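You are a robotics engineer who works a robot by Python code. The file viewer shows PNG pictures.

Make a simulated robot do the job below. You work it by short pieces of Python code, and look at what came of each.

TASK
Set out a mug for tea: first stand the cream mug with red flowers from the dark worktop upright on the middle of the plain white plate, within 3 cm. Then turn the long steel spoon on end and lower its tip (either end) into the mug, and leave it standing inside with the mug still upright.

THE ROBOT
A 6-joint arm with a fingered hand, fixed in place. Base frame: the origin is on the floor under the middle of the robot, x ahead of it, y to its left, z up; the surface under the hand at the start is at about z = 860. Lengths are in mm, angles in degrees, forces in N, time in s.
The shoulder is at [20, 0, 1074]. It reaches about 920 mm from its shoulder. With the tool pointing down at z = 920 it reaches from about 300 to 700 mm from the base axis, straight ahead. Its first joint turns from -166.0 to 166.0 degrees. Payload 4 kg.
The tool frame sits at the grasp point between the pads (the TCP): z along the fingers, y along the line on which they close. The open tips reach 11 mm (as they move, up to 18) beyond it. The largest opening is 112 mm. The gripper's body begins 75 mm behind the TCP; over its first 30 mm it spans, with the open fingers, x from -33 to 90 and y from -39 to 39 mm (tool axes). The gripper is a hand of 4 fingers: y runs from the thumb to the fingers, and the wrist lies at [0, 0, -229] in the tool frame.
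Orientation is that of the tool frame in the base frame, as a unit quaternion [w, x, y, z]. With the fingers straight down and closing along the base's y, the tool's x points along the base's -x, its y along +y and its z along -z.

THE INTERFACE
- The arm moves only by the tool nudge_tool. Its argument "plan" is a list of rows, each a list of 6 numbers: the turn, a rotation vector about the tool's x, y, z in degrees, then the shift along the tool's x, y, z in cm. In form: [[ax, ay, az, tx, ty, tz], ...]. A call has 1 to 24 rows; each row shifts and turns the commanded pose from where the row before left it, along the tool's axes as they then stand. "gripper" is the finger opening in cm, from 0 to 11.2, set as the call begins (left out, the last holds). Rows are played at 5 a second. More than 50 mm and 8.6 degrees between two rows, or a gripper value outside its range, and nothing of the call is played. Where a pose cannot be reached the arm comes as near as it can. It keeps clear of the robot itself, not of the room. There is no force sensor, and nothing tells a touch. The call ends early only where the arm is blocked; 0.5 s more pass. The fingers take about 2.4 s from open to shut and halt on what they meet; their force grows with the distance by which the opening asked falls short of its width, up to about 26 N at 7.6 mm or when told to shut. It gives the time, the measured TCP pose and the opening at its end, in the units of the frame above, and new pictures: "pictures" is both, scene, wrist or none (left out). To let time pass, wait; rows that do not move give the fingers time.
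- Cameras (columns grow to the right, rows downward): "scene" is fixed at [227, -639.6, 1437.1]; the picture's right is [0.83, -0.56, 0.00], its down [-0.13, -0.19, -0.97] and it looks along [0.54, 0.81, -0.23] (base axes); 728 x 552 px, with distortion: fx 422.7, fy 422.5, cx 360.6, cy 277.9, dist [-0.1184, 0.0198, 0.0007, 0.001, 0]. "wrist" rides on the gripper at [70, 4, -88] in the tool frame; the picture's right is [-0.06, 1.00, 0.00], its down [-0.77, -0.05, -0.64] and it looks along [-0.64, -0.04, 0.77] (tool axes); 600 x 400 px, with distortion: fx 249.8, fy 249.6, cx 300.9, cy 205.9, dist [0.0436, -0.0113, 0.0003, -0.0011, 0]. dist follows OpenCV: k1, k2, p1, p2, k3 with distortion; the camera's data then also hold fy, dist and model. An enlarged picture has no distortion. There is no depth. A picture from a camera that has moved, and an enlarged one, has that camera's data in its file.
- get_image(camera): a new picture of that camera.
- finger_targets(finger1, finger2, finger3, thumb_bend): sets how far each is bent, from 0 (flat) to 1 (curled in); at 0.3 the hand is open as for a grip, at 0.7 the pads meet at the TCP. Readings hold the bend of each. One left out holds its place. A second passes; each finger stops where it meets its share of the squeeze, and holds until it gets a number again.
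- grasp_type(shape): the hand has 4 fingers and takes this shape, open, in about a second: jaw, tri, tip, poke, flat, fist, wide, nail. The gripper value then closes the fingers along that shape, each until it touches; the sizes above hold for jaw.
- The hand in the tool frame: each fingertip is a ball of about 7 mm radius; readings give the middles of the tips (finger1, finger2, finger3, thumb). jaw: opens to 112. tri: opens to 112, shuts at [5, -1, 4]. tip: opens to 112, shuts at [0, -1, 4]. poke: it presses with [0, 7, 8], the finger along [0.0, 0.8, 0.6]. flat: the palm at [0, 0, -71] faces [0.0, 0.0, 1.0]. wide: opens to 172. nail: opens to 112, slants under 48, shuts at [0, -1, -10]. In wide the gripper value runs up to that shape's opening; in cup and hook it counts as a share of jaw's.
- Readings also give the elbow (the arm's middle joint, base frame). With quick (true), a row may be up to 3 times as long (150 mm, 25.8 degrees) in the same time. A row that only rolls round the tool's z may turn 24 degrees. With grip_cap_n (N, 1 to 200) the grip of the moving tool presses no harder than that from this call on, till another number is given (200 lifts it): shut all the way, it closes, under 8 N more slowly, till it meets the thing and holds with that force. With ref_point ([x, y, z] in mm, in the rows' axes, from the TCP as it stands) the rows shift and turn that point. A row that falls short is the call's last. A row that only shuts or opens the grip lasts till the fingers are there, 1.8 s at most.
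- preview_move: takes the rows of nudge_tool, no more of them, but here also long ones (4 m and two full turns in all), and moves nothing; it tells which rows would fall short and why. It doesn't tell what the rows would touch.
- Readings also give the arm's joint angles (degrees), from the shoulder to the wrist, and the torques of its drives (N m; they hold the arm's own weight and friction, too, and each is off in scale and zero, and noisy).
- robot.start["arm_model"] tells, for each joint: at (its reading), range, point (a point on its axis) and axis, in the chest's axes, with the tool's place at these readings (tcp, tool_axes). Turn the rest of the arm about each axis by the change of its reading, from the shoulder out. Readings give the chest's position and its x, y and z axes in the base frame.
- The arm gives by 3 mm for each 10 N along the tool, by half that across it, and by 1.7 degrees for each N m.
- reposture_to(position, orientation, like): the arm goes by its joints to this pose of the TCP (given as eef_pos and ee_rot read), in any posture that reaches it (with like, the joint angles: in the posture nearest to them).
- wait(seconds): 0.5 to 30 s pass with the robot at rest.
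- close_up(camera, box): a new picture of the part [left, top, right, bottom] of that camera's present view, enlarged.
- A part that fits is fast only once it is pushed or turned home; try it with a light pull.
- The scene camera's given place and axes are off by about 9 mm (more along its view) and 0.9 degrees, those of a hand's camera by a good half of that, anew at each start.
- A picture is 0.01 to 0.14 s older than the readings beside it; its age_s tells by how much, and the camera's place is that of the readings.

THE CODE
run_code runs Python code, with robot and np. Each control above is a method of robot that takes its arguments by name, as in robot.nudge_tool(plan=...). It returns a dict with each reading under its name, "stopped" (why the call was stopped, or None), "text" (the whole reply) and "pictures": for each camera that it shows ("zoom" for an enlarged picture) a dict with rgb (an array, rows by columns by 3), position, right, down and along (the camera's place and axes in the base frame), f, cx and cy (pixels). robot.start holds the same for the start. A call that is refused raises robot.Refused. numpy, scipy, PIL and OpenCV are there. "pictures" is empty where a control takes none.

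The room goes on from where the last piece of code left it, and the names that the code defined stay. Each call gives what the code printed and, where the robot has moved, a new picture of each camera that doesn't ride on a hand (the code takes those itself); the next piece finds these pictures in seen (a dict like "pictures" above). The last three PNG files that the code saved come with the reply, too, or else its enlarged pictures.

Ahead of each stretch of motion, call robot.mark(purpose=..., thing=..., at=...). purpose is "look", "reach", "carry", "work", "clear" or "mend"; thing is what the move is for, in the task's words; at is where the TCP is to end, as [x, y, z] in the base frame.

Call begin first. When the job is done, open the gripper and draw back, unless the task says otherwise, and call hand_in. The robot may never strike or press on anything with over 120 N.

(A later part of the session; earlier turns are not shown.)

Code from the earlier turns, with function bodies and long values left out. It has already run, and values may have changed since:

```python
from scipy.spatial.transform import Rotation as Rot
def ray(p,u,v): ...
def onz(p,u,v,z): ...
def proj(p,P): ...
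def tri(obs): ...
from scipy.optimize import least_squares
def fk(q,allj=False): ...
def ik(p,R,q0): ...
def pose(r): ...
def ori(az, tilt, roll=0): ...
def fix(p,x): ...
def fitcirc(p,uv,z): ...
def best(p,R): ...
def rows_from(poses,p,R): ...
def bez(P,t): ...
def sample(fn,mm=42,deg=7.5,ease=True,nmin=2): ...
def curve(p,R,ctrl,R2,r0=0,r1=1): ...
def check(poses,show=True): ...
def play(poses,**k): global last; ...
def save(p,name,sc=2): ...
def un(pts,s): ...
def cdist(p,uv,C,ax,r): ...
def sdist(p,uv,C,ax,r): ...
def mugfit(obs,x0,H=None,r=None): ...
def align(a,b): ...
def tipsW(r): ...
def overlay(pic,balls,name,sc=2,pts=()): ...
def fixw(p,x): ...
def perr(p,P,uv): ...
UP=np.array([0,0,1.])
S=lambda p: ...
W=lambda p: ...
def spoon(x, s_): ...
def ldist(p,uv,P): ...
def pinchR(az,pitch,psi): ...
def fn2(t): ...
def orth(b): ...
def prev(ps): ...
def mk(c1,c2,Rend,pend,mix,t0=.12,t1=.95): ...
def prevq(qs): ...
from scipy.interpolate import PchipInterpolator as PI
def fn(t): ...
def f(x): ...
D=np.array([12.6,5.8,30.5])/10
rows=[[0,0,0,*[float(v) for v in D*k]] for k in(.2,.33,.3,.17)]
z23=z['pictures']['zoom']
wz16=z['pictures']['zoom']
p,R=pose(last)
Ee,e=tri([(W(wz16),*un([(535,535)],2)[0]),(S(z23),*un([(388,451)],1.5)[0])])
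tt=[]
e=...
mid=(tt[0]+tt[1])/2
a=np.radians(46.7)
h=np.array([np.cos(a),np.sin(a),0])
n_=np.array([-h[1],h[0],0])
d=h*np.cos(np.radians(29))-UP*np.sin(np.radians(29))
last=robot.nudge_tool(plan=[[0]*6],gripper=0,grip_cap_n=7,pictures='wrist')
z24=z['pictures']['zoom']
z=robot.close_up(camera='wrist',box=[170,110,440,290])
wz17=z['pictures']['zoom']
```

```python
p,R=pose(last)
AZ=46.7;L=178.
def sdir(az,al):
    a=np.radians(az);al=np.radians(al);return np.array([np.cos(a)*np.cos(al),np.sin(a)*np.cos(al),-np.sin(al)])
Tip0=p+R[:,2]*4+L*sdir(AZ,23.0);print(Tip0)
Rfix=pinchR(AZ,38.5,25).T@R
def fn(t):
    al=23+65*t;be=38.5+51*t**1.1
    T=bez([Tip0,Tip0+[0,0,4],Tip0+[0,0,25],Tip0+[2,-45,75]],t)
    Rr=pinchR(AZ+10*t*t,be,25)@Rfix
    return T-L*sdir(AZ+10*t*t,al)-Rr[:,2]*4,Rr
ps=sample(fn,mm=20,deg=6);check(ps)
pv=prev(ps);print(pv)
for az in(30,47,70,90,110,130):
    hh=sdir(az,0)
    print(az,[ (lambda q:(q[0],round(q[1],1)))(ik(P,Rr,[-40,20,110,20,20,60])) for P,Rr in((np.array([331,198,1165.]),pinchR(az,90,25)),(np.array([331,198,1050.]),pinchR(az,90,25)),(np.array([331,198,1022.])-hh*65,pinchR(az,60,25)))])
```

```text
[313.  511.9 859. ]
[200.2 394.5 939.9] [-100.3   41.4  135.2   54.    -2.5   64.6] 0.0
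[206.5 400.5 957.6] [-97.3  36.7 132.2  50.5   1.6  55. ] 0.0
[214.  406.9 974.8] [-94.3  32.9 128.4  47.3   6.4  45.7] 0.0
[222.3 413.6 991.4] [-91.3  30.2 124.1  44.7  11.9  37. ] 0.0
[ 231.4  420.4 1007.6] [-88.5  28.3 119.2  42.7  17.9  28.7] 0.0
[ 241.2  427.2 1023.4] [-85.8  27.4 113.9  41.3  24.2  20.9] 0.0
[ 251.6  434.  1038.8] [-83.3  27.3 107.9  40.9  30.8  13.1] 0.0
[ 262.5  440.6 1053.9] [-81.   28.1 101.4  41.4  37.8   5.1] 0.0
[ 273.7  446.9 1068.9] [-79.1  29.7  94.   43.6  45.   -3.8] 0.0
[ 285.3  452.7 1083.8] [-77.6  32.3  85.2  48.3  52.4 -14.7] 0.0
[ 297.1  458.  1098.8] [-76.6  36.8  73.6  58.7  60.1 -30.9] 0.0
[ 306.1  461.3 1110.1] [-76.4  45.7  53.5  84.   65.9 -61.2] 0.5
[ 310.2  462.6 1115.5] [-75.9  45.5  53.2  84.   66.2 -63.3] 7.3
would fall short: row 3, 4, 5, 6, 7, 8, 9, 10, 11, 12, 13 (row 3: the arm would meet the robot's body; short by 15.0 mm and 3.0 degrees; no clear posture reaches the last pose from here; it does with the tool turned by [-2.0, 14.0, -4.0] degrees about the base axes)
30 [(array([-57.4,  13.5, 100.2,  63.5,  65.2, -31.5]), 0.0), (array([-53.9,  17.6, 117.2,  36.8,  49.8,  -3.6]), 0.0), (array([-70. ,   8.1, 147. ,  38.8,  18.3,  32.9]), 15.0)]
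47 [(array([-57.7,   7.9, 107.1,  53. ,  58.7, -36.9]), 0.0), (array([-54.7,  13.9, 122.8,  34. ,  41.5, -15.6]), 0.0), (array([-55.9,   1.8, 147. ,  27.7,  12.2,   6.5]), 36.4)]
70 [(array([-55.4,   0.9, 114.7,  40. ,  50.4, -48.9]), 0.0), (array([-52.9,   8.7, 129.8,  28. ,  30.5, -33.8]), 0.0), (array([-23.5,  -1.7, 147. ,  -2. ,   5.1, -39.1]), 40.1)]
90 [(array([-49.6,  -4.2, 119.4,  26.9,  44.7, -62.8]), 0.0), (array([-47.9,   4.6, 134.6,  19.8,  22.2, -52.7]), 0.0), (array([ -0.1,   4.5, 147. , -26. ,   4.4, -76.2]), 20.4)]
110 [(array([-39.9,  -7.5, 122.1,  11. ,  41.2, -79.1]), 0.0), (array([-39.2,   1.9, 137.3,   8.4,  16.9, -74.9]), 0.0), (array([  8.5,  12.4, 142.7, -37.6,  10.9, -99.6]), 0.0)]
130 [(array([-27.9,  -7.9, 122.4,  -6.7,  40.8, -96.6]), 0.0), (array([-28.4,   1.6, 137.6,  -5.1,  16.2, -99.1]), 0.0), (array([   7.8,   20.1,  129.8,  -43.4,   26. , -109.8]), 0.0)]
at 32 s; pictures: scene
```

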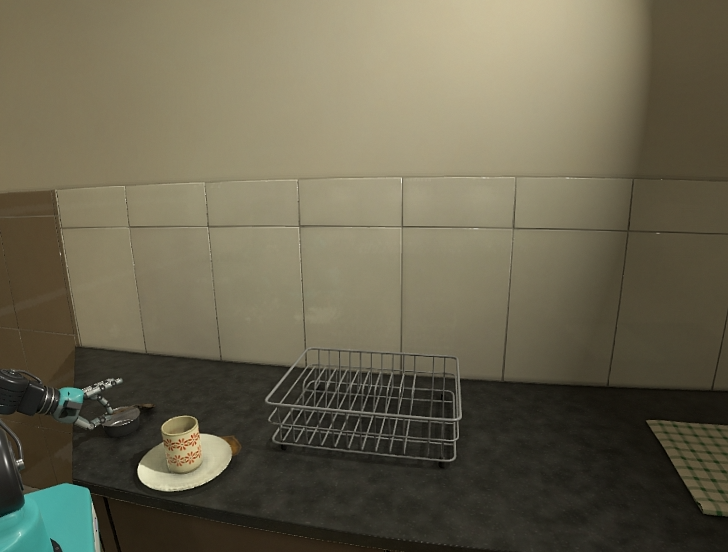

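```python
def fn(t):
    al=23+65*t;be=38.5+51*t;az=AZ+PI([0,.1,.5,1],[0,3.5,26,48])(t)
    T=bez([Tip0,Tip0+[3,2,4],Tip0+[8,0,25],Tip0+[10,-55,70]],t)
    Rr=pinchR(az,be,25)@Rfix
    return T-L*sdir(az,al)-Rr[:,2]*4,Rr
ps=sample(fn,mm=20,deg=6.5);check(ps)
pv=prev(ps);print(pv)
if 'every row is in reach' in pv:
    robot.mark(purpose='carry',thing='long steel spoon',at=[331,198,1160])
    r=play(ps,gripper=0,grip_cap_n=14,pictures='wrist');w18=r['pictures']['wrist'];save(w18,'w18.png')
    z=robot.close_up(camera='scene',box=[70,290,250,425]);z25=z['pictures']['zoom'];save(z25,'z25.png',1.5)
    z=robot.close_up(camera='wrist',box=[100,0,500,267]);wz18=z['pictures']['zoom'];save(wz18,'wz18.png',2)
```

```text
[202.8 391.9 938.8] [-99.7  41.2 136.5  53.6  -4.5  64.2] 0.0
[214.5 392.4 954. ] [-95.5  36.  136.2  49.2  -4.8  53.7] 0.0
[227.4 392.9 968.2] [-91.   31.4 135.5  44.5  -4.7  42.6] 0.0
[240.9 394.  981.8] [-86.2  27.4 134.   39.5  -3.8  31.2] 0.0
[254.7 396.3 995. ] [-81.4  24.2 131.8  34.4  -1.6  19.8] 0.0
[ 268.1  399.9 1008.2] [-77.   21.8 128.7  29.8   2.    8.9] 0.0
[ 280.7  405.2 1021.7] [-73.4  20.4 124.6  26.1   7.1  -1. ] 0.0
[ 291.9  412.1 1035.7] [-70.7  20.  119.7  23.7  13.4  -9.8] 0.0
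[ 301.9  420.  1050.1] [-68.9  20.2 114.1  22.5  20.3 -17.9] 0.0
[ 310.5  428.6 1064.9] [-67.9  21.1 107.9  22.7  27.6 -26. ] 0.0
[ 317.   437.2 1080.1] [-67.8  22.6 101.4  24.4  34.9 -34.4] 0.0
[ 320.9  444.7 1094.8] [-68.4  24.3  94.9  28.   41.8 -43.2] 0.0
[ 322.   449.  1105.6] [-69.4  25.8  90.2  32.   46.5 -50.4] 0.0
[ 321.9  450.5 1110.5] [-70.   26.5  88.   34.4  48.5 -54.1] 0.0
every row is in reach
time: 35.4
eef_pos: [320.8, 451.4, 1110.3]
ee_rot: [0.214, -0.04, 0.976, 0.015]
grip_width: 0.0
shape: tip
bend: [0.19, 0.71, 0.27, 0.69]
fingertips: [[18.9, 70.9, 1.6], [-0.4, 4.3, 4.5], [-18.9, 65.9, 3.4], [-0.4, -6.6, 2.5]]
joint angles: [-70.0, 26.5, 0.0, 88.3, 34.1, 48.2, -53.8]
joint torques: [0.32, -15.42, 0.0, -6.17, 0.47, -0.42, -0.09]
elbow: [92.8, 193.0, 1406.0]
joints allow a turn about the tool's z of: [220.0, -110.0]
chest position: [-0.3, 0.0, 1073.4]
chest axes: [[1.0, 0.0, 0.0], [0.0, 1.0, 0.0], [0.0, 0.0, 1.0]]
at 35 s; pictures: scene, w18.png, z25.png, wz18.png
```

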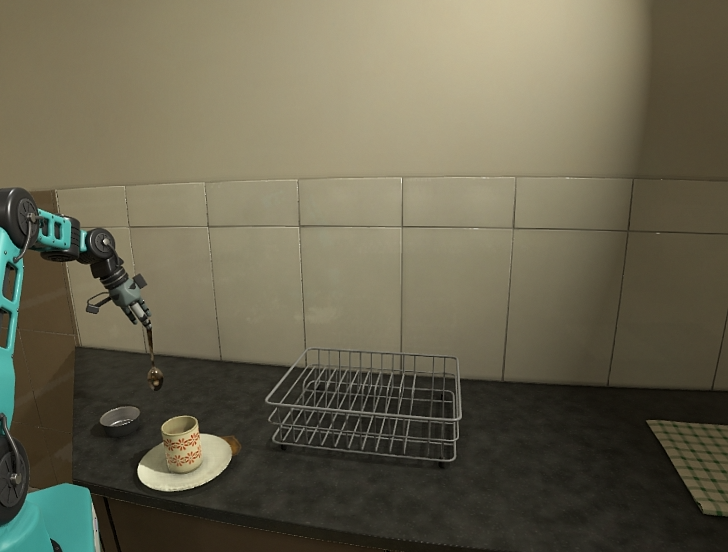

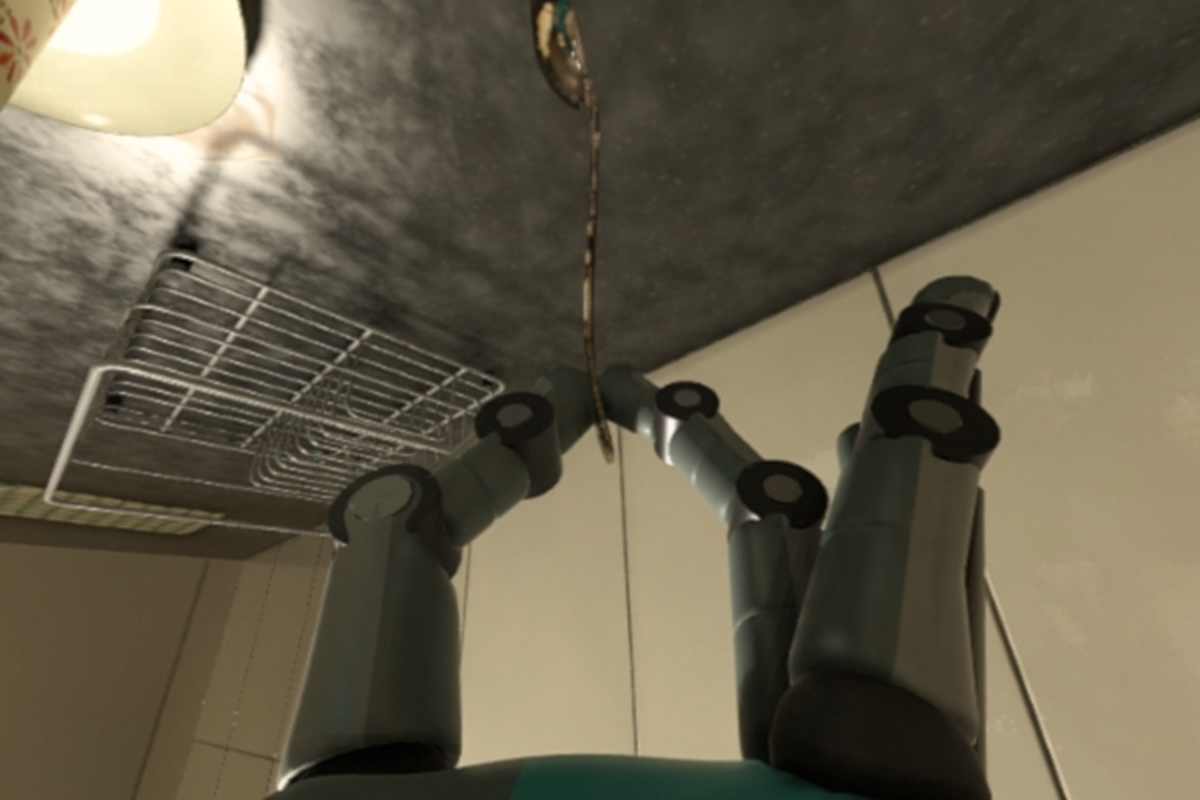

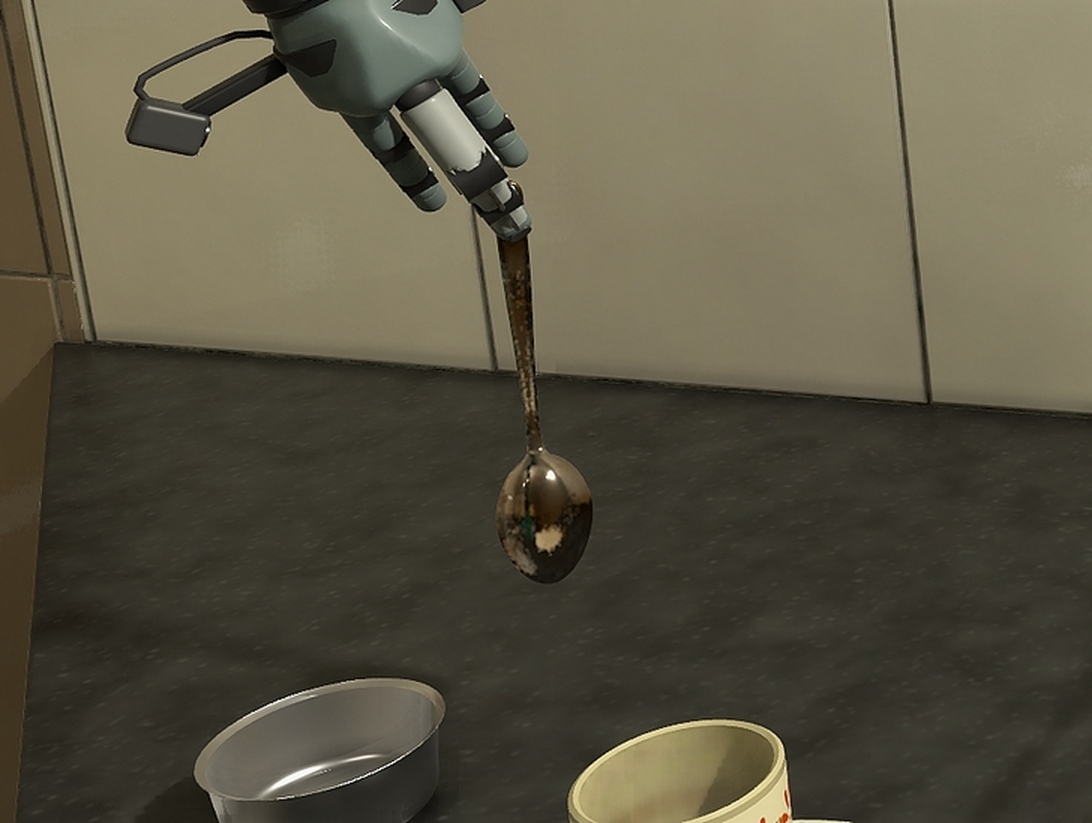

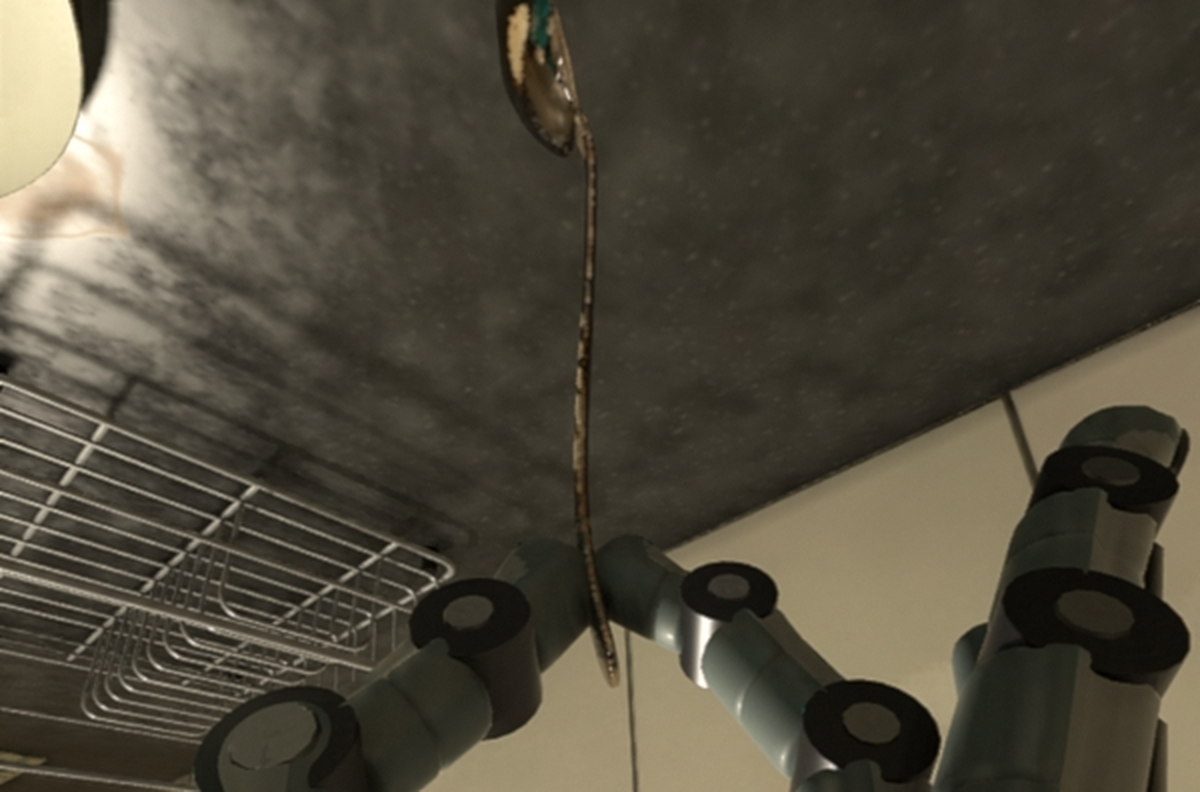

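```python
p,R=pose(last)
Nk,e=tri([(W(wz18),*un([(584,125)],2)[0]),(S(z25),*un([(535,451)],1.5)[0])]);print('neck',Nk,e,R.T@(Nk-p))
En,e=tri([(W(wz18),*un([(614,685)],2)[0]),(S(z25),*un([(512,181)],1.5)[0])]);print('end',En,e,R.T@(En-p),np.linalg.norm(Nk-En))
sp=S(z25);d=ray(sp,*un([(549,583)],1.5)[0])
for t in np.arange(1180,1230,5):
    P=sp['position']+d*t;print(P,round(np.linalg.norm(P-Nk),1),round(np.linalg.norm(P-En),1),R.T@(P-p),proj(W(wz18),P)[0]*2)
```

```text
neck [319.8 452.9 995.1] [0.9155355357336945, 0.9155355357336793] [ 49.    0.2 104.3]
end [ 324.8  454.7 1122.6] [0.5333252587469017, 0.5333252587465284] [-9.   3.1 -9.3] 127.61837857605316
[315.1 423.3 943.1] 60.0 182.5 [ 77.2 -29.6 148.1] [454.9 -38.1]
[315.4 427.8 941. ] 59.8 183.8 [ 77.5 -25.1 150.4] [474.4 -40.5]
[315.8 432.3 938.9] 60.0 185.3 [ 77.7 -20.7 152.7] [493.6 -42.9]
[316.1 436.8 936.7] 60.6 186.9 [ 78.  -16.3 155. ] [512.5 -45.3]
[316.5 441.3 934.6] 61.7 188.6 [ 78.2 -11.8 157.2] [531.1 -47.6]
[316.8 445.8 932.5] 63.0 190.5 [ 78.5  -7.4 159.5] [549.4 -49.9]
[317.2 450.3 930.4] 64.8 192.4 [ 78.7  -2.9 161.8] [567.4 -52.2]
[317.5 454.9 928.3] 66.9 194.5 [ 78.9   1.5 164.1] [585.2 -54.4]
[317.9 459.4 926.2] 69.3 196.6 [ 79.2   6.  166.4] [602.7 -56.6]
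[318.2 463.9 924. ] 71.9 198.9 [ 79.4  10.4 168.6] [619.9 -58.8]
at 35 s; pictures: none, as the robot has not moved
```

```python
p,R=pose(last)
TipT=np.array([78.5,-7.4,159.5]);T1=p+R@TipT
MC=np.array([331,197.5])
Rv=Rot.from_euler('z',30,degrees=True).as_matrix()@R
hh=Rv[:,1].copy();hh[2]=0;hh/=np.linalg.norm(hh);print(hh*100)
T2=np.r_[MC,976]+hh*2
cv=curve(T1,R,[T1+[2,-70,50],T2+[0,50,30],T2],Rv)
def fn(t):
    b,Rr=cv(t);return b-Rr@TipT,Rr
ps=sample(fn,mm=26,deg=6);check(ps)
pv=prev(ps);print(pv)
if 'every row is in reach' in pv:
    robot.mark(purpose='carry',thing='long steel spoon',at=[float(v) for v in ps[-1][0]])
    r=play(ps,pictures='wrist');w19=r['pictures']['wrist'];save(w19,'w19.png')
    z=robot.close_up(camera='scene',box=[90,330,270,480]);z26=z['pictures']['zoom'];save(z26,'z26.png',1.5)
    z=robot.close_up(camera='wrist',box=[180,0,400,147]);wz19=z['pictures']['zoom'];save(wz19,'wz19.png',2)
```

```text
[-57.1  82.1   0. ]
[ 321.   441.3 1117.2] [-69.5  24.6  90.   33.4  48.  -55.1] 0.0
[ 321.7  420.1 1129.3] [-67.8  20.6  94.   31.2  47.  -57.4] 0.0
[ 322.6  397.9 1139.5] [-65.9  16.8  97.8  28.8  46.1 -59.8] 0.0
[ 323.7  375.1 1148.2] [-63.6  13.1 101.4  26.3  45.3 -62.4] 0.0
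[ 324.9  351.7 1155.2] [-61.    9.5 104.8  23.6  44.5 -65.2] 0.0
[ 326.2  328.  1160.8] [-57.9   6.1 108.   20.6  43.8 -68.3] 0.0
[ 327.4  303.9 1164.7] [-54.3   2.9 111.1  17.2  43.1 -71.6] 0.0
[ 328.6  279.6 1166.8] [-50.   -0.2 114.1  13.4  42.4 -75.4] 0.0
[ 329.7  255.2 1166.7] [-45.   -2.9 117.    8.9  41.6 -79.6] 0.0
[ 330.4  231.  1163.3] [-39.1  -5.1 120.    3.9  40.5 -84.5] 0.0
[ 330.6  213.6 1157.7] [-34.3  -6.4 122.3  -0.4  39.3 -88.7] 0.0
[ 330.5  206.  1153.8] [-31.9  -6.8 123.5  -2.4  38.6 -90.9] 0.0
every row is in reach
time: 38.1
eef_pos: [330.9, 204.5, 1153.1]
ee_rot: [0.202, -0.292, 0.932, 0.069]
grip_width: 0.0
shape: tip
bend: [0.19, 0.71, 0.27, 0.69]
fingertips: [[18.9, 70.9, 1.6], [-0.4, 4.3, 4.5], [-18.9, 65.9, 3.4], [-0.4, -6.6, 2.5]]
joint angles: [-31.7, -6.7, 0.0, 123.6, -2.5, 38.5, -91.1]
joint torques: [-0.19, -5.33, -0.35, -6.88, -0.12, -0.36, -0.11]
elbow: [11.6, -5.2, 1463.5]
joints allow a turn about the tool's z of: [260.0, -80.0]
chest position: [-0.3, 0.0, 1073.4]
chest axes: [[1.0, 0.0, 0.0], [0.0, 1.0, 0.0], [0.0, 0.0, 1.0]]
at 38 s; pictures: scene, w19.png, z26.png, wz19.png
```

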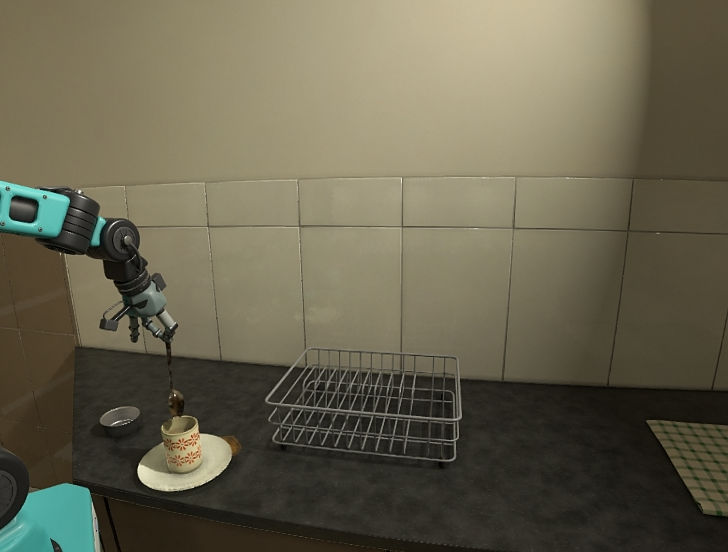

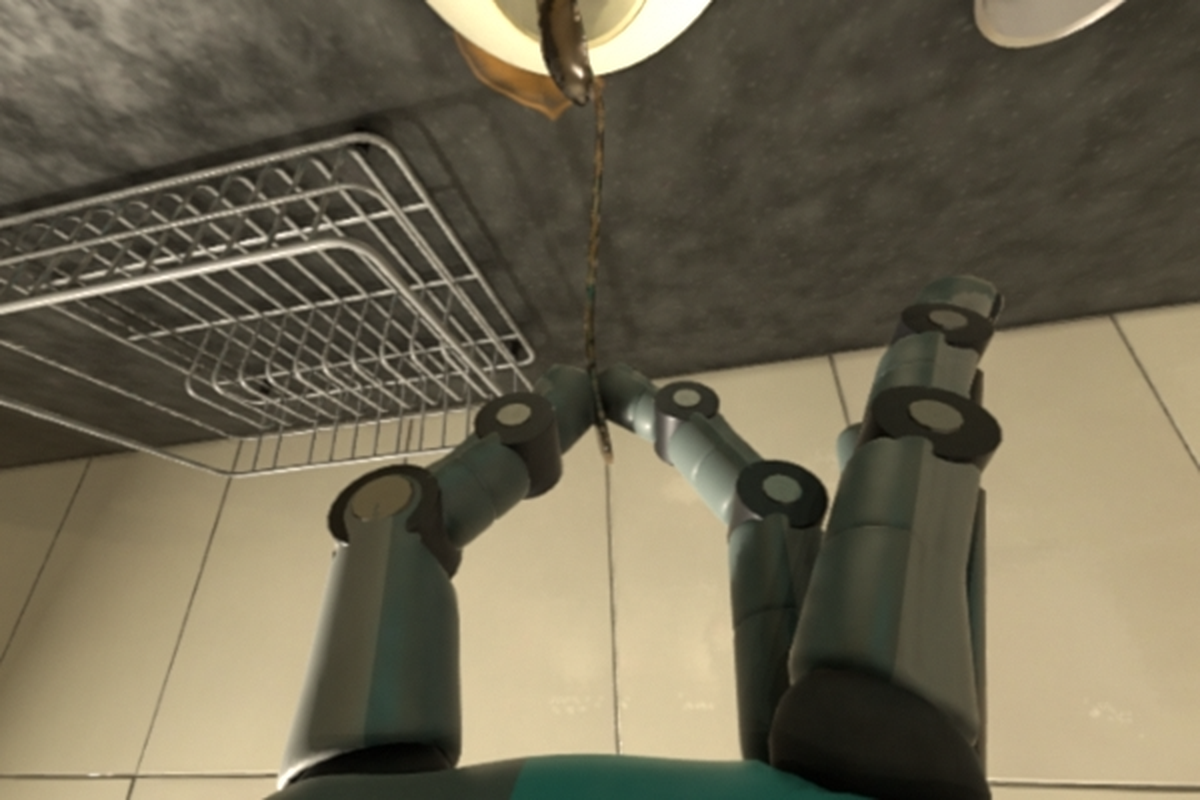

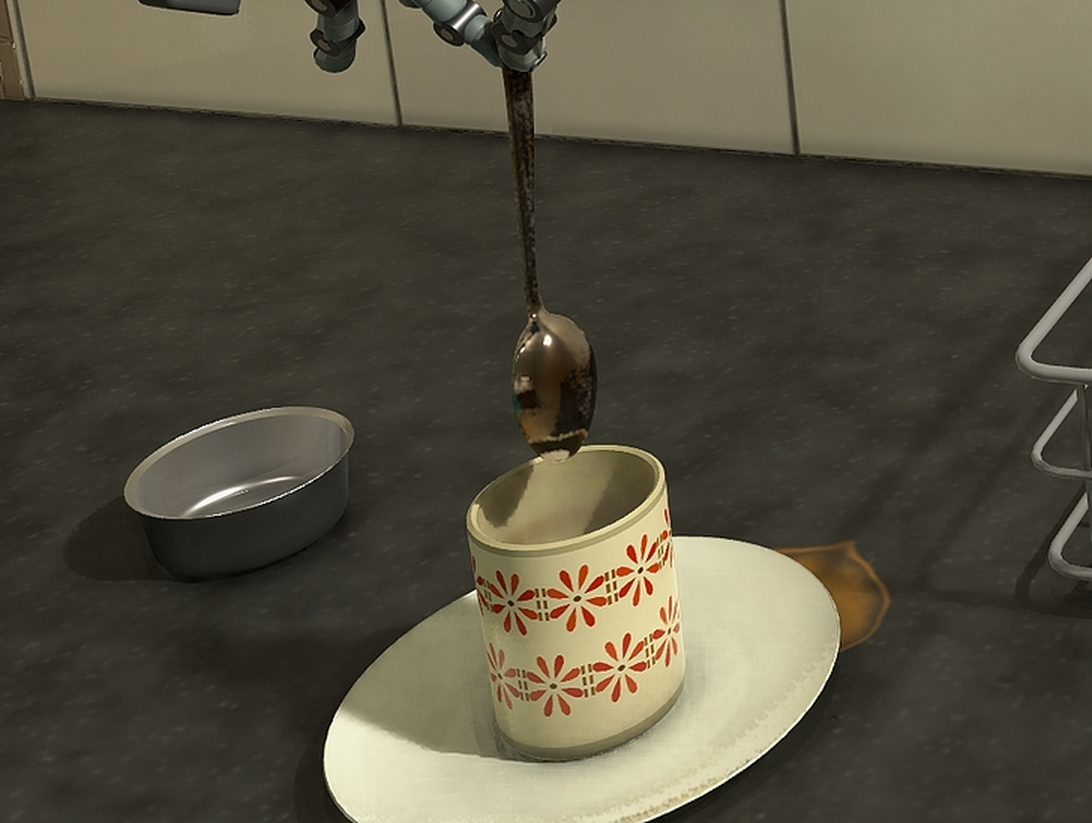

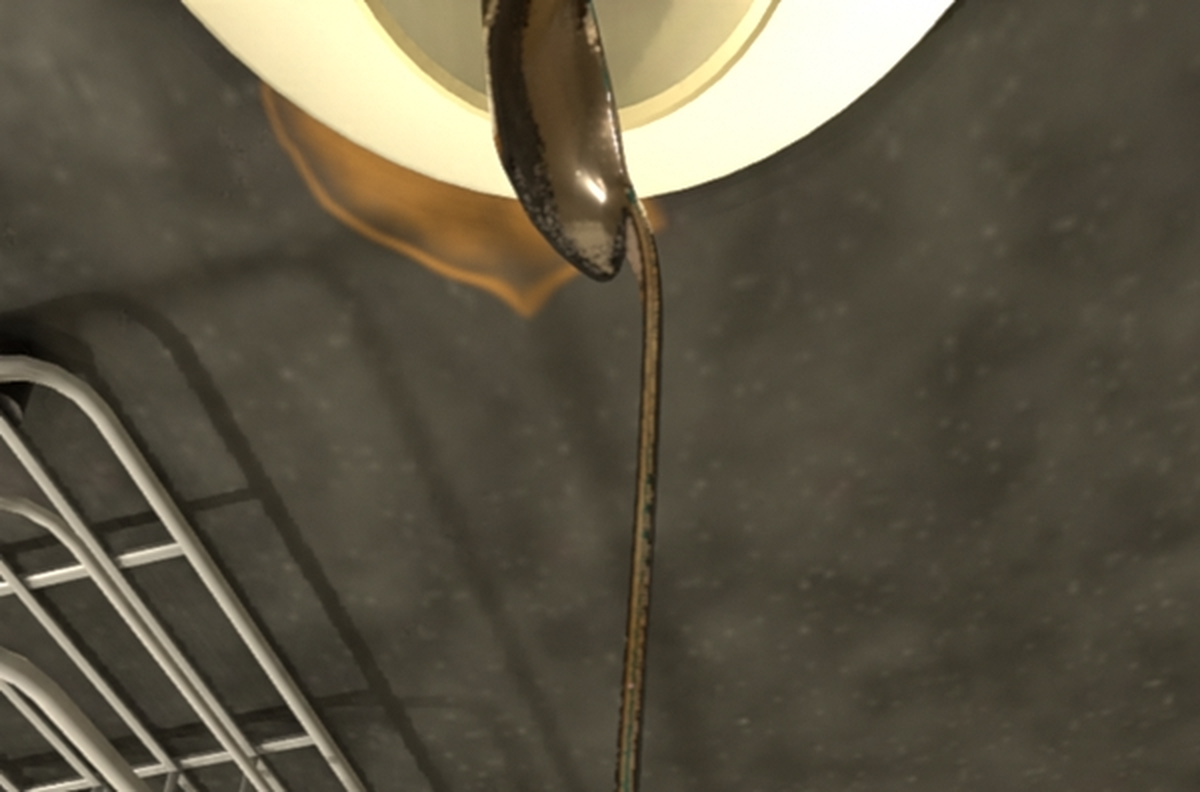

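```python
p,R=pose(last)
Nk,e=tri([(W(wz19),*un([(640,212)],2)[0]),(S(z26),*un([(535,310)],1.5)[0])]);print('neck',Nk,e,R.T@(Nk-p))
sp=S(z26);d=ray(sp,*un([(558,462)],1.5)[0])
ts=np.arange(900,1050,.5);Ps=sp['position']+ts[:,None]*d;i=np.argmin(np.abs(((Ps-p)@R)[:,1]+4.5));print('tip',Ps[i],R.T@(Ps[i]-p),np.linalg.norm(Ps[i]-Nk))
cw=np.array([onz(W(wz19),*uv,960.7)[:2] for uv in un([(365,0),(410,62),(485,113),(630,128),(710,87),(778,3)],2)])
print('mug by wrist',least_squares(lambda c:np.linalg.norm(cw-c,axis=1)-36.5,MC).x)
TipT=np.array([78.8,-4.8,159.3]);T1=p+R@TipT;print(T1)
pin=p+R@np.array([0,0,3.5]);v=pin-T1;print('lean now',np.degrees(np.arctan2(-(v@hh),v[2])))
lean0=np.degrees(np.arctan2(-(v@hh),v[2]))
axl=np.cross(UP,-hh)
def fn(t):
    u=np.clip((t-.2)/.8,0,1);u=u*u*(3-2*u)*.5+u*.5
    T=np.r_[MC,0]+hh*21*u+(T1-np.r_[MC,T1[2]])*(1-t)+UP*(T1[2]+(871.5-T1[2])*(1-(1-t)**1.3))
    Rr=Rot.from_rotvec(axl*np.radians((28.5-lean0)*u)).as_matrix()@R
    return T-Rr@TipT,Rr
ps=sample(fn,mm=14,deg=3.5);check(ps)
for a,b in ps:
    T=a+b@TipT;P=a+b@[0,0,3.5];k=(960.7-T[2])/(P[2]-T[2]);print(round(T[2]),round(float((T-np.r_[MC,0])@hh)),round(float((T+k*(P-T)-np.r_[MC,0])@hh)),end=' | ')
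print(prev(ps))
```

```text
neck [ 328.3  206.9 1038.9] [0.5778353922049886, 0.5778353922051832] [ 48.4   2.2 103.5]
tip [329.3 200.4 974.7] [ 77.7  -4.4 160.6] 64.52130791495455
mug by wrist [330.7 198.8]
[328.3 199.2 975.4]
lean now -0.9685006283631195
[ 331.   204.4 1146.6] [-31.6  -6.4 124.5  -2.4  37.3 -91.3] 0.0
[ 331.3  204.3 1133.7] [-31.6  -5.6 126.4  -2.4  34.6 -91.4] 0.0
[ 332.9  202.2 1121.3] [-29.8  -4.7 128.1  -4.2  32.1 -91.8] 0.0
[ 336.7  196.9 1110.2] [-25.2  -3.5 129.4  -9.1  30.  -92.6] 0.0
[ 341.2  190.7 1099.7] [-20.   -1.9 130.4 -14.4  28.2 -93.9] 0.0
[ 345.7  184.3 1089.9] [-14.9   0.  131.2 -19.6  26.8 -95.4] 0.0
[ 350.2  178.  1080.3] [-10.2   2.3 131.7 -24.3  25.7 -97.1] 0.0
[ 354.7  171.8 1070.7] [ -5.8   4.8 132.1 -28.7  24.9 -98.9] 0.0
[ 359.   165.7 1060.8] [  -1.9    7.7  132.3  -32.6   24.3 -100.7] 0.0
[ 363.3  159.7 1050.5] [   1.6   10.8  132.3  -36.1   23.8 -102.5] 0.0
[ 367.4  154.  1039.7] [   4.7   14.1  132.2  -39.3   23.5 -104.2] 0.0
[ 370.3  149.9 1031.4] [   6.7   16.7  132.   -41.4   23.4 -105.5] 0.0
[ 371.7  148.  1027.6] [   7.7   17.9  131.8  -42.3   23.4 -106. ] 0.0
969 3 3 | 956 2 3 | 944 3 3 | 933 4 3 | 923 6 3 | 914 9 1 | 907 11 -1 | 899 13 -4 | 892 15 -8 | 886 17 -13 | 879 19 -19 | 874 20 -25 | 872 21 -27 | every row is in reach
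at 38 s; pictures: scene
```

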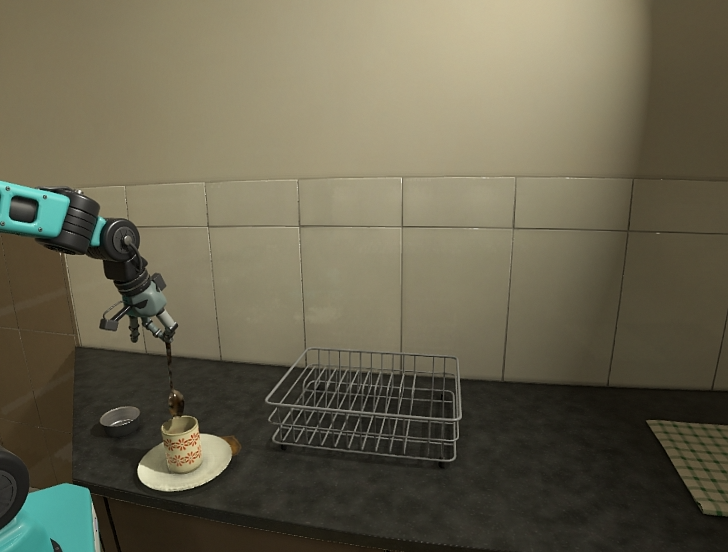

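```python
robot.mark(purpose='carry',thing='long steel spoon',at=[float(v) for v in ps[-1][0]])
r=play(ps,pictures='wrist');w20=r['pictures']['wrist'];save(w20,'w20.png')
z=robot.close_up(camera='scene',box=[115,380,255,495]);z27=z['pictures']['zoom'];save(z27,'z27.png',1.5)
z=robot.close_up(camera='wrist',box=[140,0,460,213]);wz20=z['pictures']['zoom'];save(wz20,'wz20.png',2)
```

```text
time: 41.0
eef_pos: [373.5, 148.4, 1030.4]
ee_rot: [0.121, -0.228, 0.918, 0.302]
grip_width: 0.0
shape: tip
bend: [0.18, 0.71, 0.27, 0.69]
fingertips: [[18.9, 70.9, 1.6], [-0.4, 4.3, 4.5], [-19.1, 65.5, 4.3], [-0.4, -6.6, 2.5]]
joint angles: [7.5, 18.0, 0.0, 131.6, -42.3, 23.4, -105.5]
joint torques: [0.68, -11.73, 0.28, -4.06, -1.07, 0.1, 0.03]
elbow: [173.8, -20.2, 1433.2]
joints allow a turn about the tool's z of: [270.0, -60.0]
chest position: [-0.3, 0.0, 1073.4]
chest axes: [[1.0, 0.0, -0.0001], [0.0, 1.0, 0.0], [0.0001, 0.0, 1.0]]
at 41 s; pictures: scene, w20.png, z27.png, wz20.png
```

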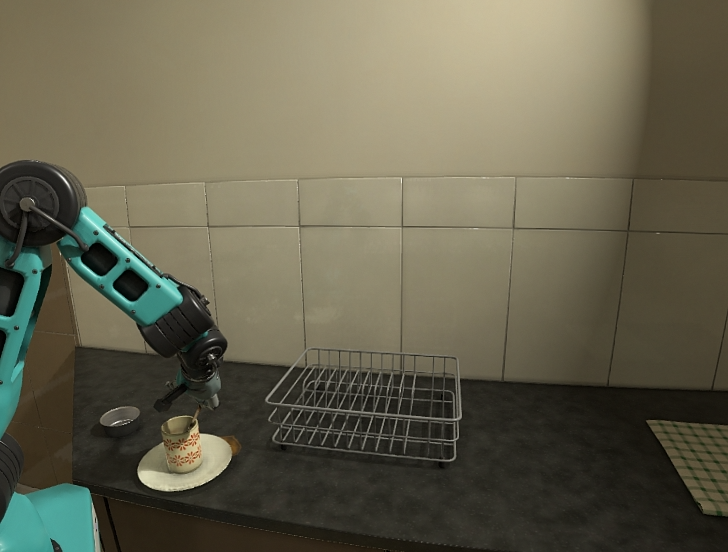

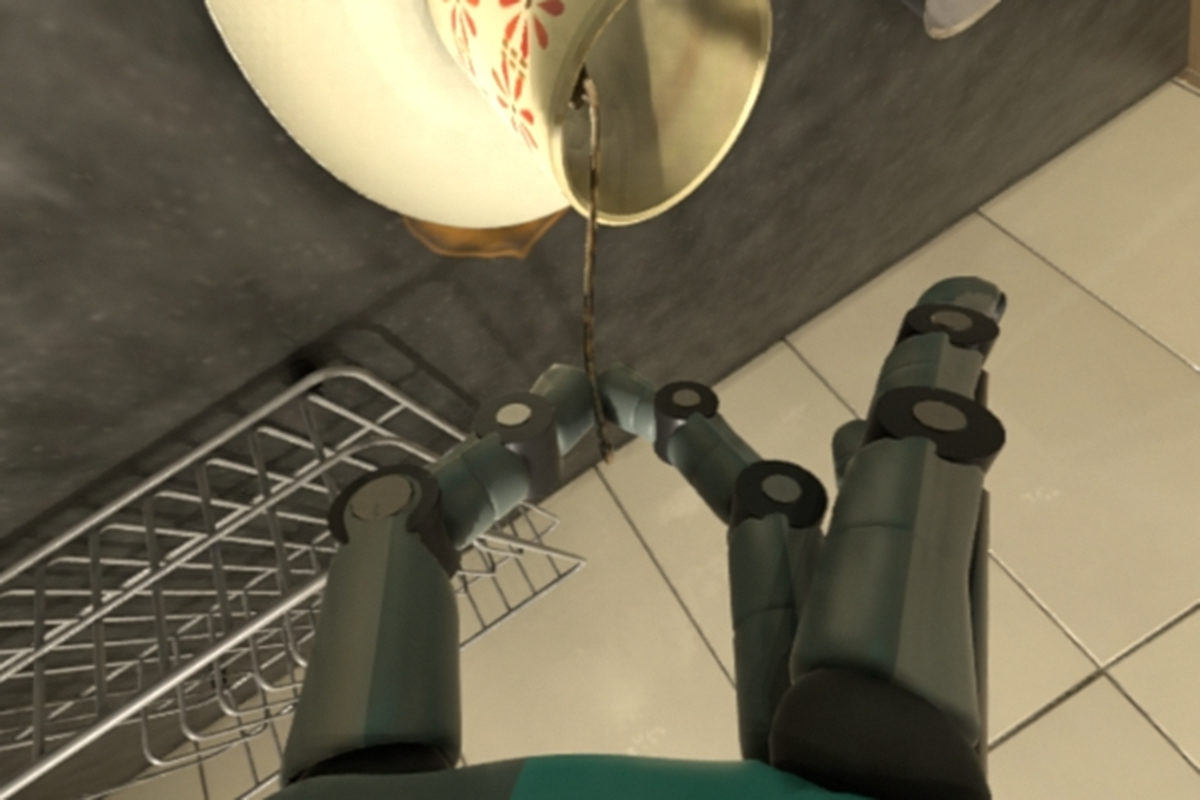

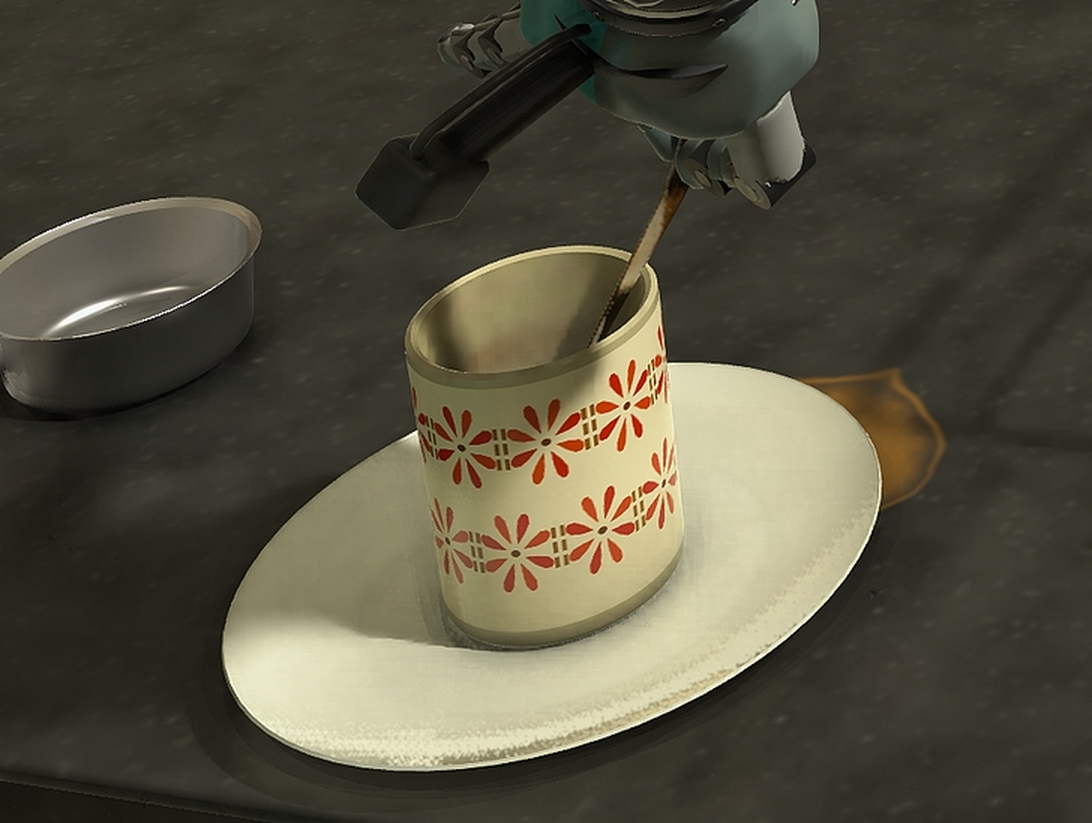

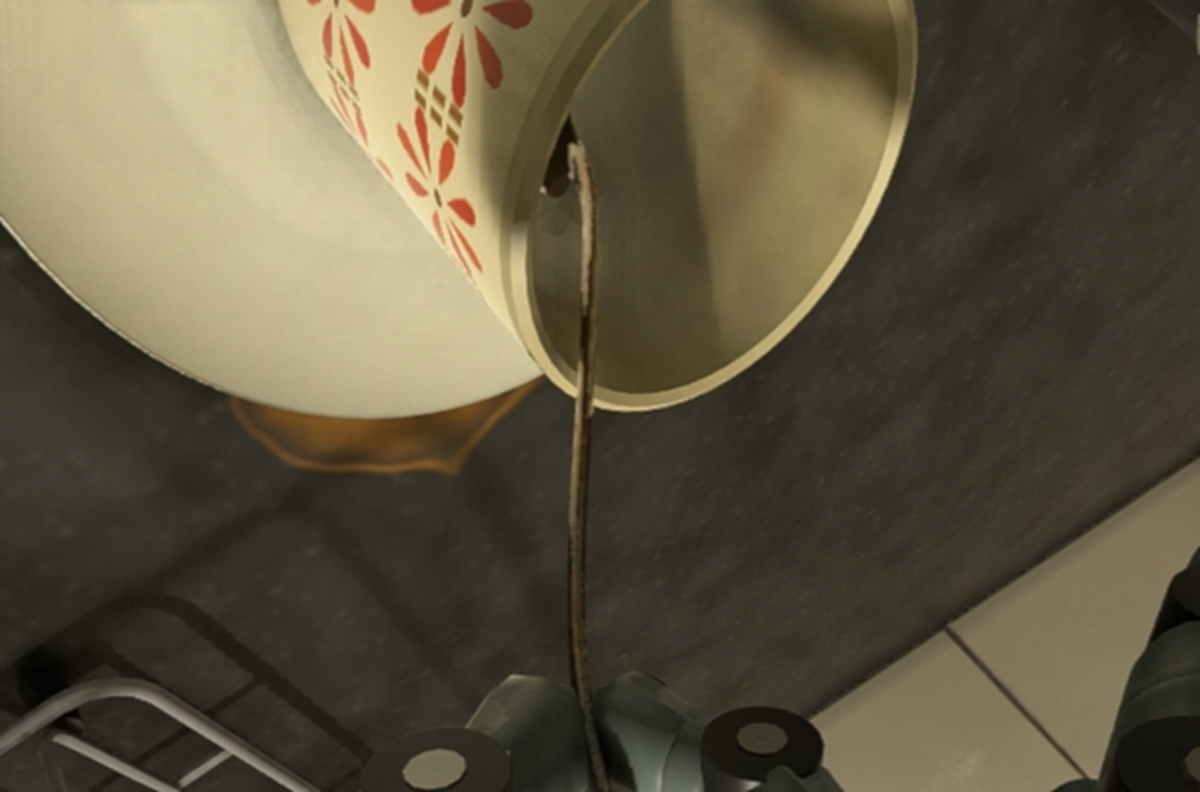

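```python
p,R=pose(last);print(p+R@np.array([78.8,-7,159.3]))
r=play([(p-hh*3.5-UP*3,R),(p-hh*6-UP*5,R)])
robot.mark(purpose='clear',thing='long steel spoon',at=[390,70,1130])
last=robot.nudge_tool(plan=[[0]*6],gripper=4.5,pictures='wrist');print(last['text'])
w21=last['pictures']['wrist'];save(w21,'w21.png')
z=robot.close_up(camera='scene',box=[115,380,255,495]);z28=z['pictures']['zoom'];save(z28,'z28.png',1.5)
```

```text
[322.1 213.3 873. ]
time: 41.7
eef_pos: [376.4, 143.5, 1023.3]
ee_rot: [0.121, -0.228, 0.918, 0.302]
grip_width: 0.0
shape: tip
bend: [0.18, 0.71, 0.27, 0.69]
fingertips: [[18.7, 71.8, 1.6], [-0.4, 4.3, 4.5], [-19.1, 65.5, 4.3], [-0.4, -6.6, 2.5]]
joint angles: [8.2, 19.0, 0.0, 131.4, -42.2, 23.2, -106.6]
joint torques: [0.59, -11.41, 0.31, -4.04, -1.09, -0.07, -0.07]
elbow: [180.3, -24.4, 1428.8]
joints allow a turn about the tool's z of: [280.0, -60.0]
chest position: [-0.3, 0.0, 1073.4]
chest axes: [[1.0, 0.0, 0.0], [0.0, 1.0, 0.0], [0.0, 0.0, 1.0]]
time: 43.7
eef_pos: [376.4, 143.6, 1023.3]
ee_rot: [0.121, -0.228, 0.918, 0.302]
grip_width: 44.9
shape: tip
bend: [0.04, 0.54, 0.03, 0.54]
fingertips: [[19.3, 83.3, -8.2], [-0.5, 28.4, 3.7], [-19.4, 85.6, -10.7], [-0.8, -30.9, 3.2]]
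joint angles: [8.2, 18.9, 0.0, 131.4, -42.1, 23.2, -106.6]
joint torques: [0.27, -11.14, -0.21, -3.5, -1.03, -0.12, 0.0]
elbow: [180.3, -24.4, 1428.8]
joints allow a turn about the tool's z of: [280.0, -60.0]
chest position: [-0.3, 0.0, 1073.4]
chest axes: [[1.0, 0.0, 0.0], [0.0, 1.0, 0.0], [0.0, 0.0, 1.0]]
at 44 s; pictures: scene, w21.png, z28.png
```

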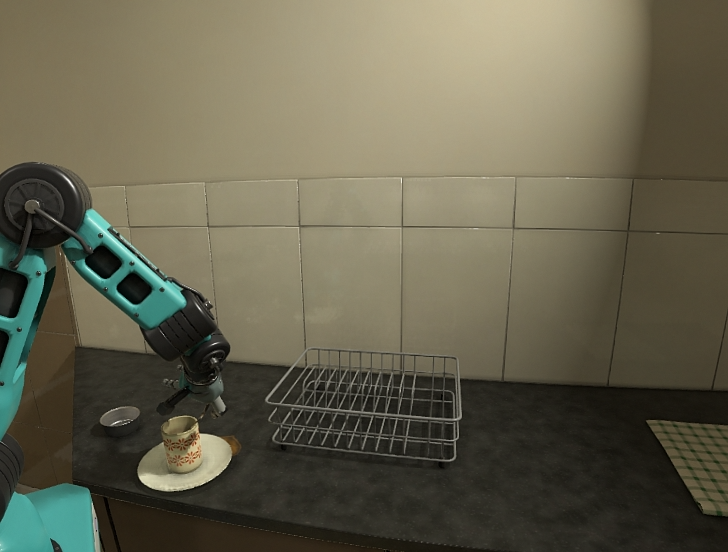

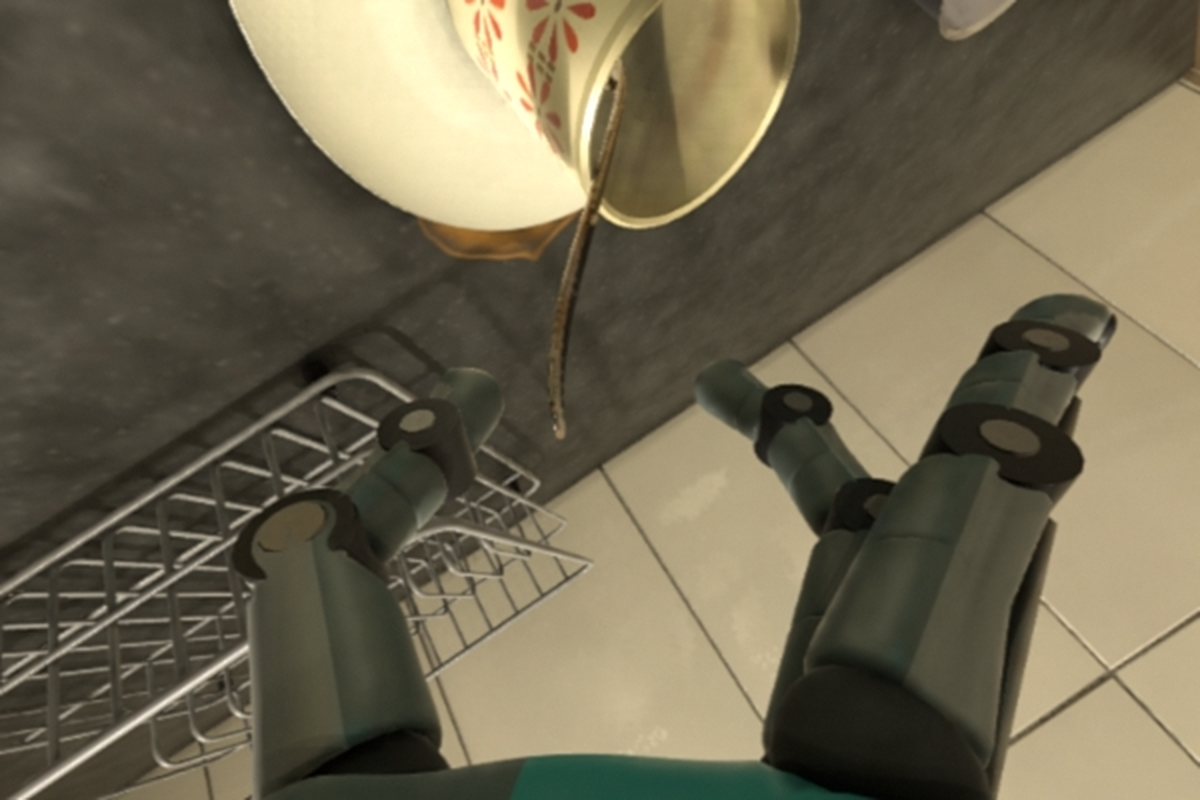

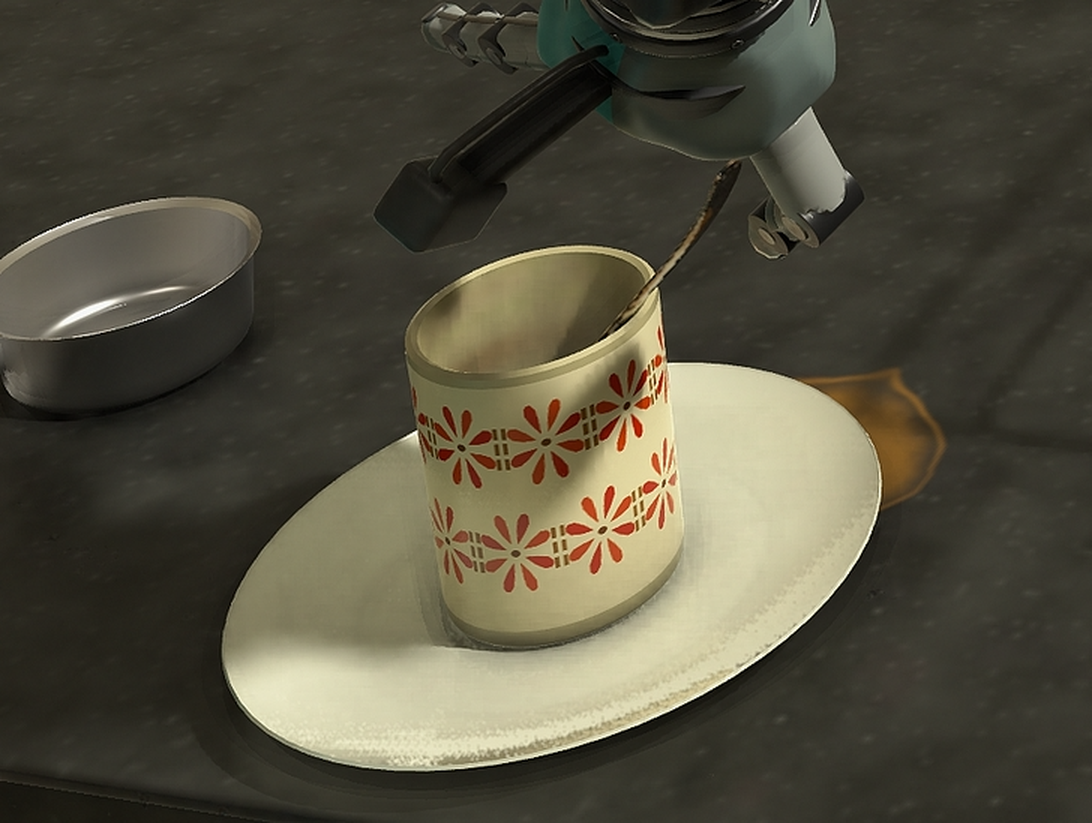

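```python
p,R=pose(last)
end=p-R[:,2]*95+[10,0,45]
ps=sample(curve(p,R,[p-R[:,2]*60,end],R),mm=28);check(ps)
pv=prev(ps);print(pv)
if 'every row is in reach' in pv:
    robot.mark(purpose='clear',thing='long steel spoon',at=[float(v) for v in end])
    r=play(ps,gripper=11.2,pictures='wrist');w22=r['pictures']['wrist'];save(w22,'w22.png')
    z=robot.close_up(camera='scene',box=[90,380,255,500]);z29=z['pictures']['zoom'];save(z29,'z29.png',1.5)
```

```text
[ 375.5  136.5 1032.9] [   9.5   17.6  130.7  -42.9   25.4 -106.1] 0.0
[ 374.5  123.6 1053. ] [  12.1   15.3  129.1  -44.9   29.7 -104.8] 0.0
[ 374.3  112.2 1074.1] [  14.4   13.3  126.9  -47.5   34.  -102.7] 0.0
[ 375.   102.3 1095.9] [ 16.5  11.7 124.1 -50.5  38.  -99.9] 0.0
[ 376.3   93.8 1118.2] [ 18.4  10.5 120.9 -54.1  41.7 -96.3] 0.0
[ 377.6   88.1 1135.2] [ 19.6   9.9 118.1 -57.3  44.3 -93.1] 0.0
[ 378.4   85.7 1143.2] [ 20.2   9.7 116.7 -58.9  45.4 -91.4] 0.0
every row is in reach
time: 45.5
eef_pos: [378.5, 85.6, 1143.4]
ee_rot: [0.12, -0.228, 0.918, 0.302]
grip_width: 111.1
shape: tip
bend: [0.08, 0.3, 0.02, 0.3]
fingertips: [[19.3, 80.1, -4.7], [-0.9, 62.9, 5.4], [-19.4, 85.6, -10.7], [-0.3, -64.5, 3.3]]
joint angles: [20.3, 9.8, 0.0, 116.6, -59.1, 45.5, -91.4]
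joint torques: [1.23, -9.55, 0.07, -4.93, -0.87, -0.29, 0.02]
elbow: [114.8, -37.8, 1453.0]
joints allow a turn about the tool's z of: [260.0, -80.0]
chest position: [-0.3, 0.0, 1073.4]
chest axes: [[1.0, 0.0, 0.0], [0.0, 1.0, 0.0], [0.0, 0.0, 1.0]]
at 46 s; pictures: scene, w22.png, z29.png
```

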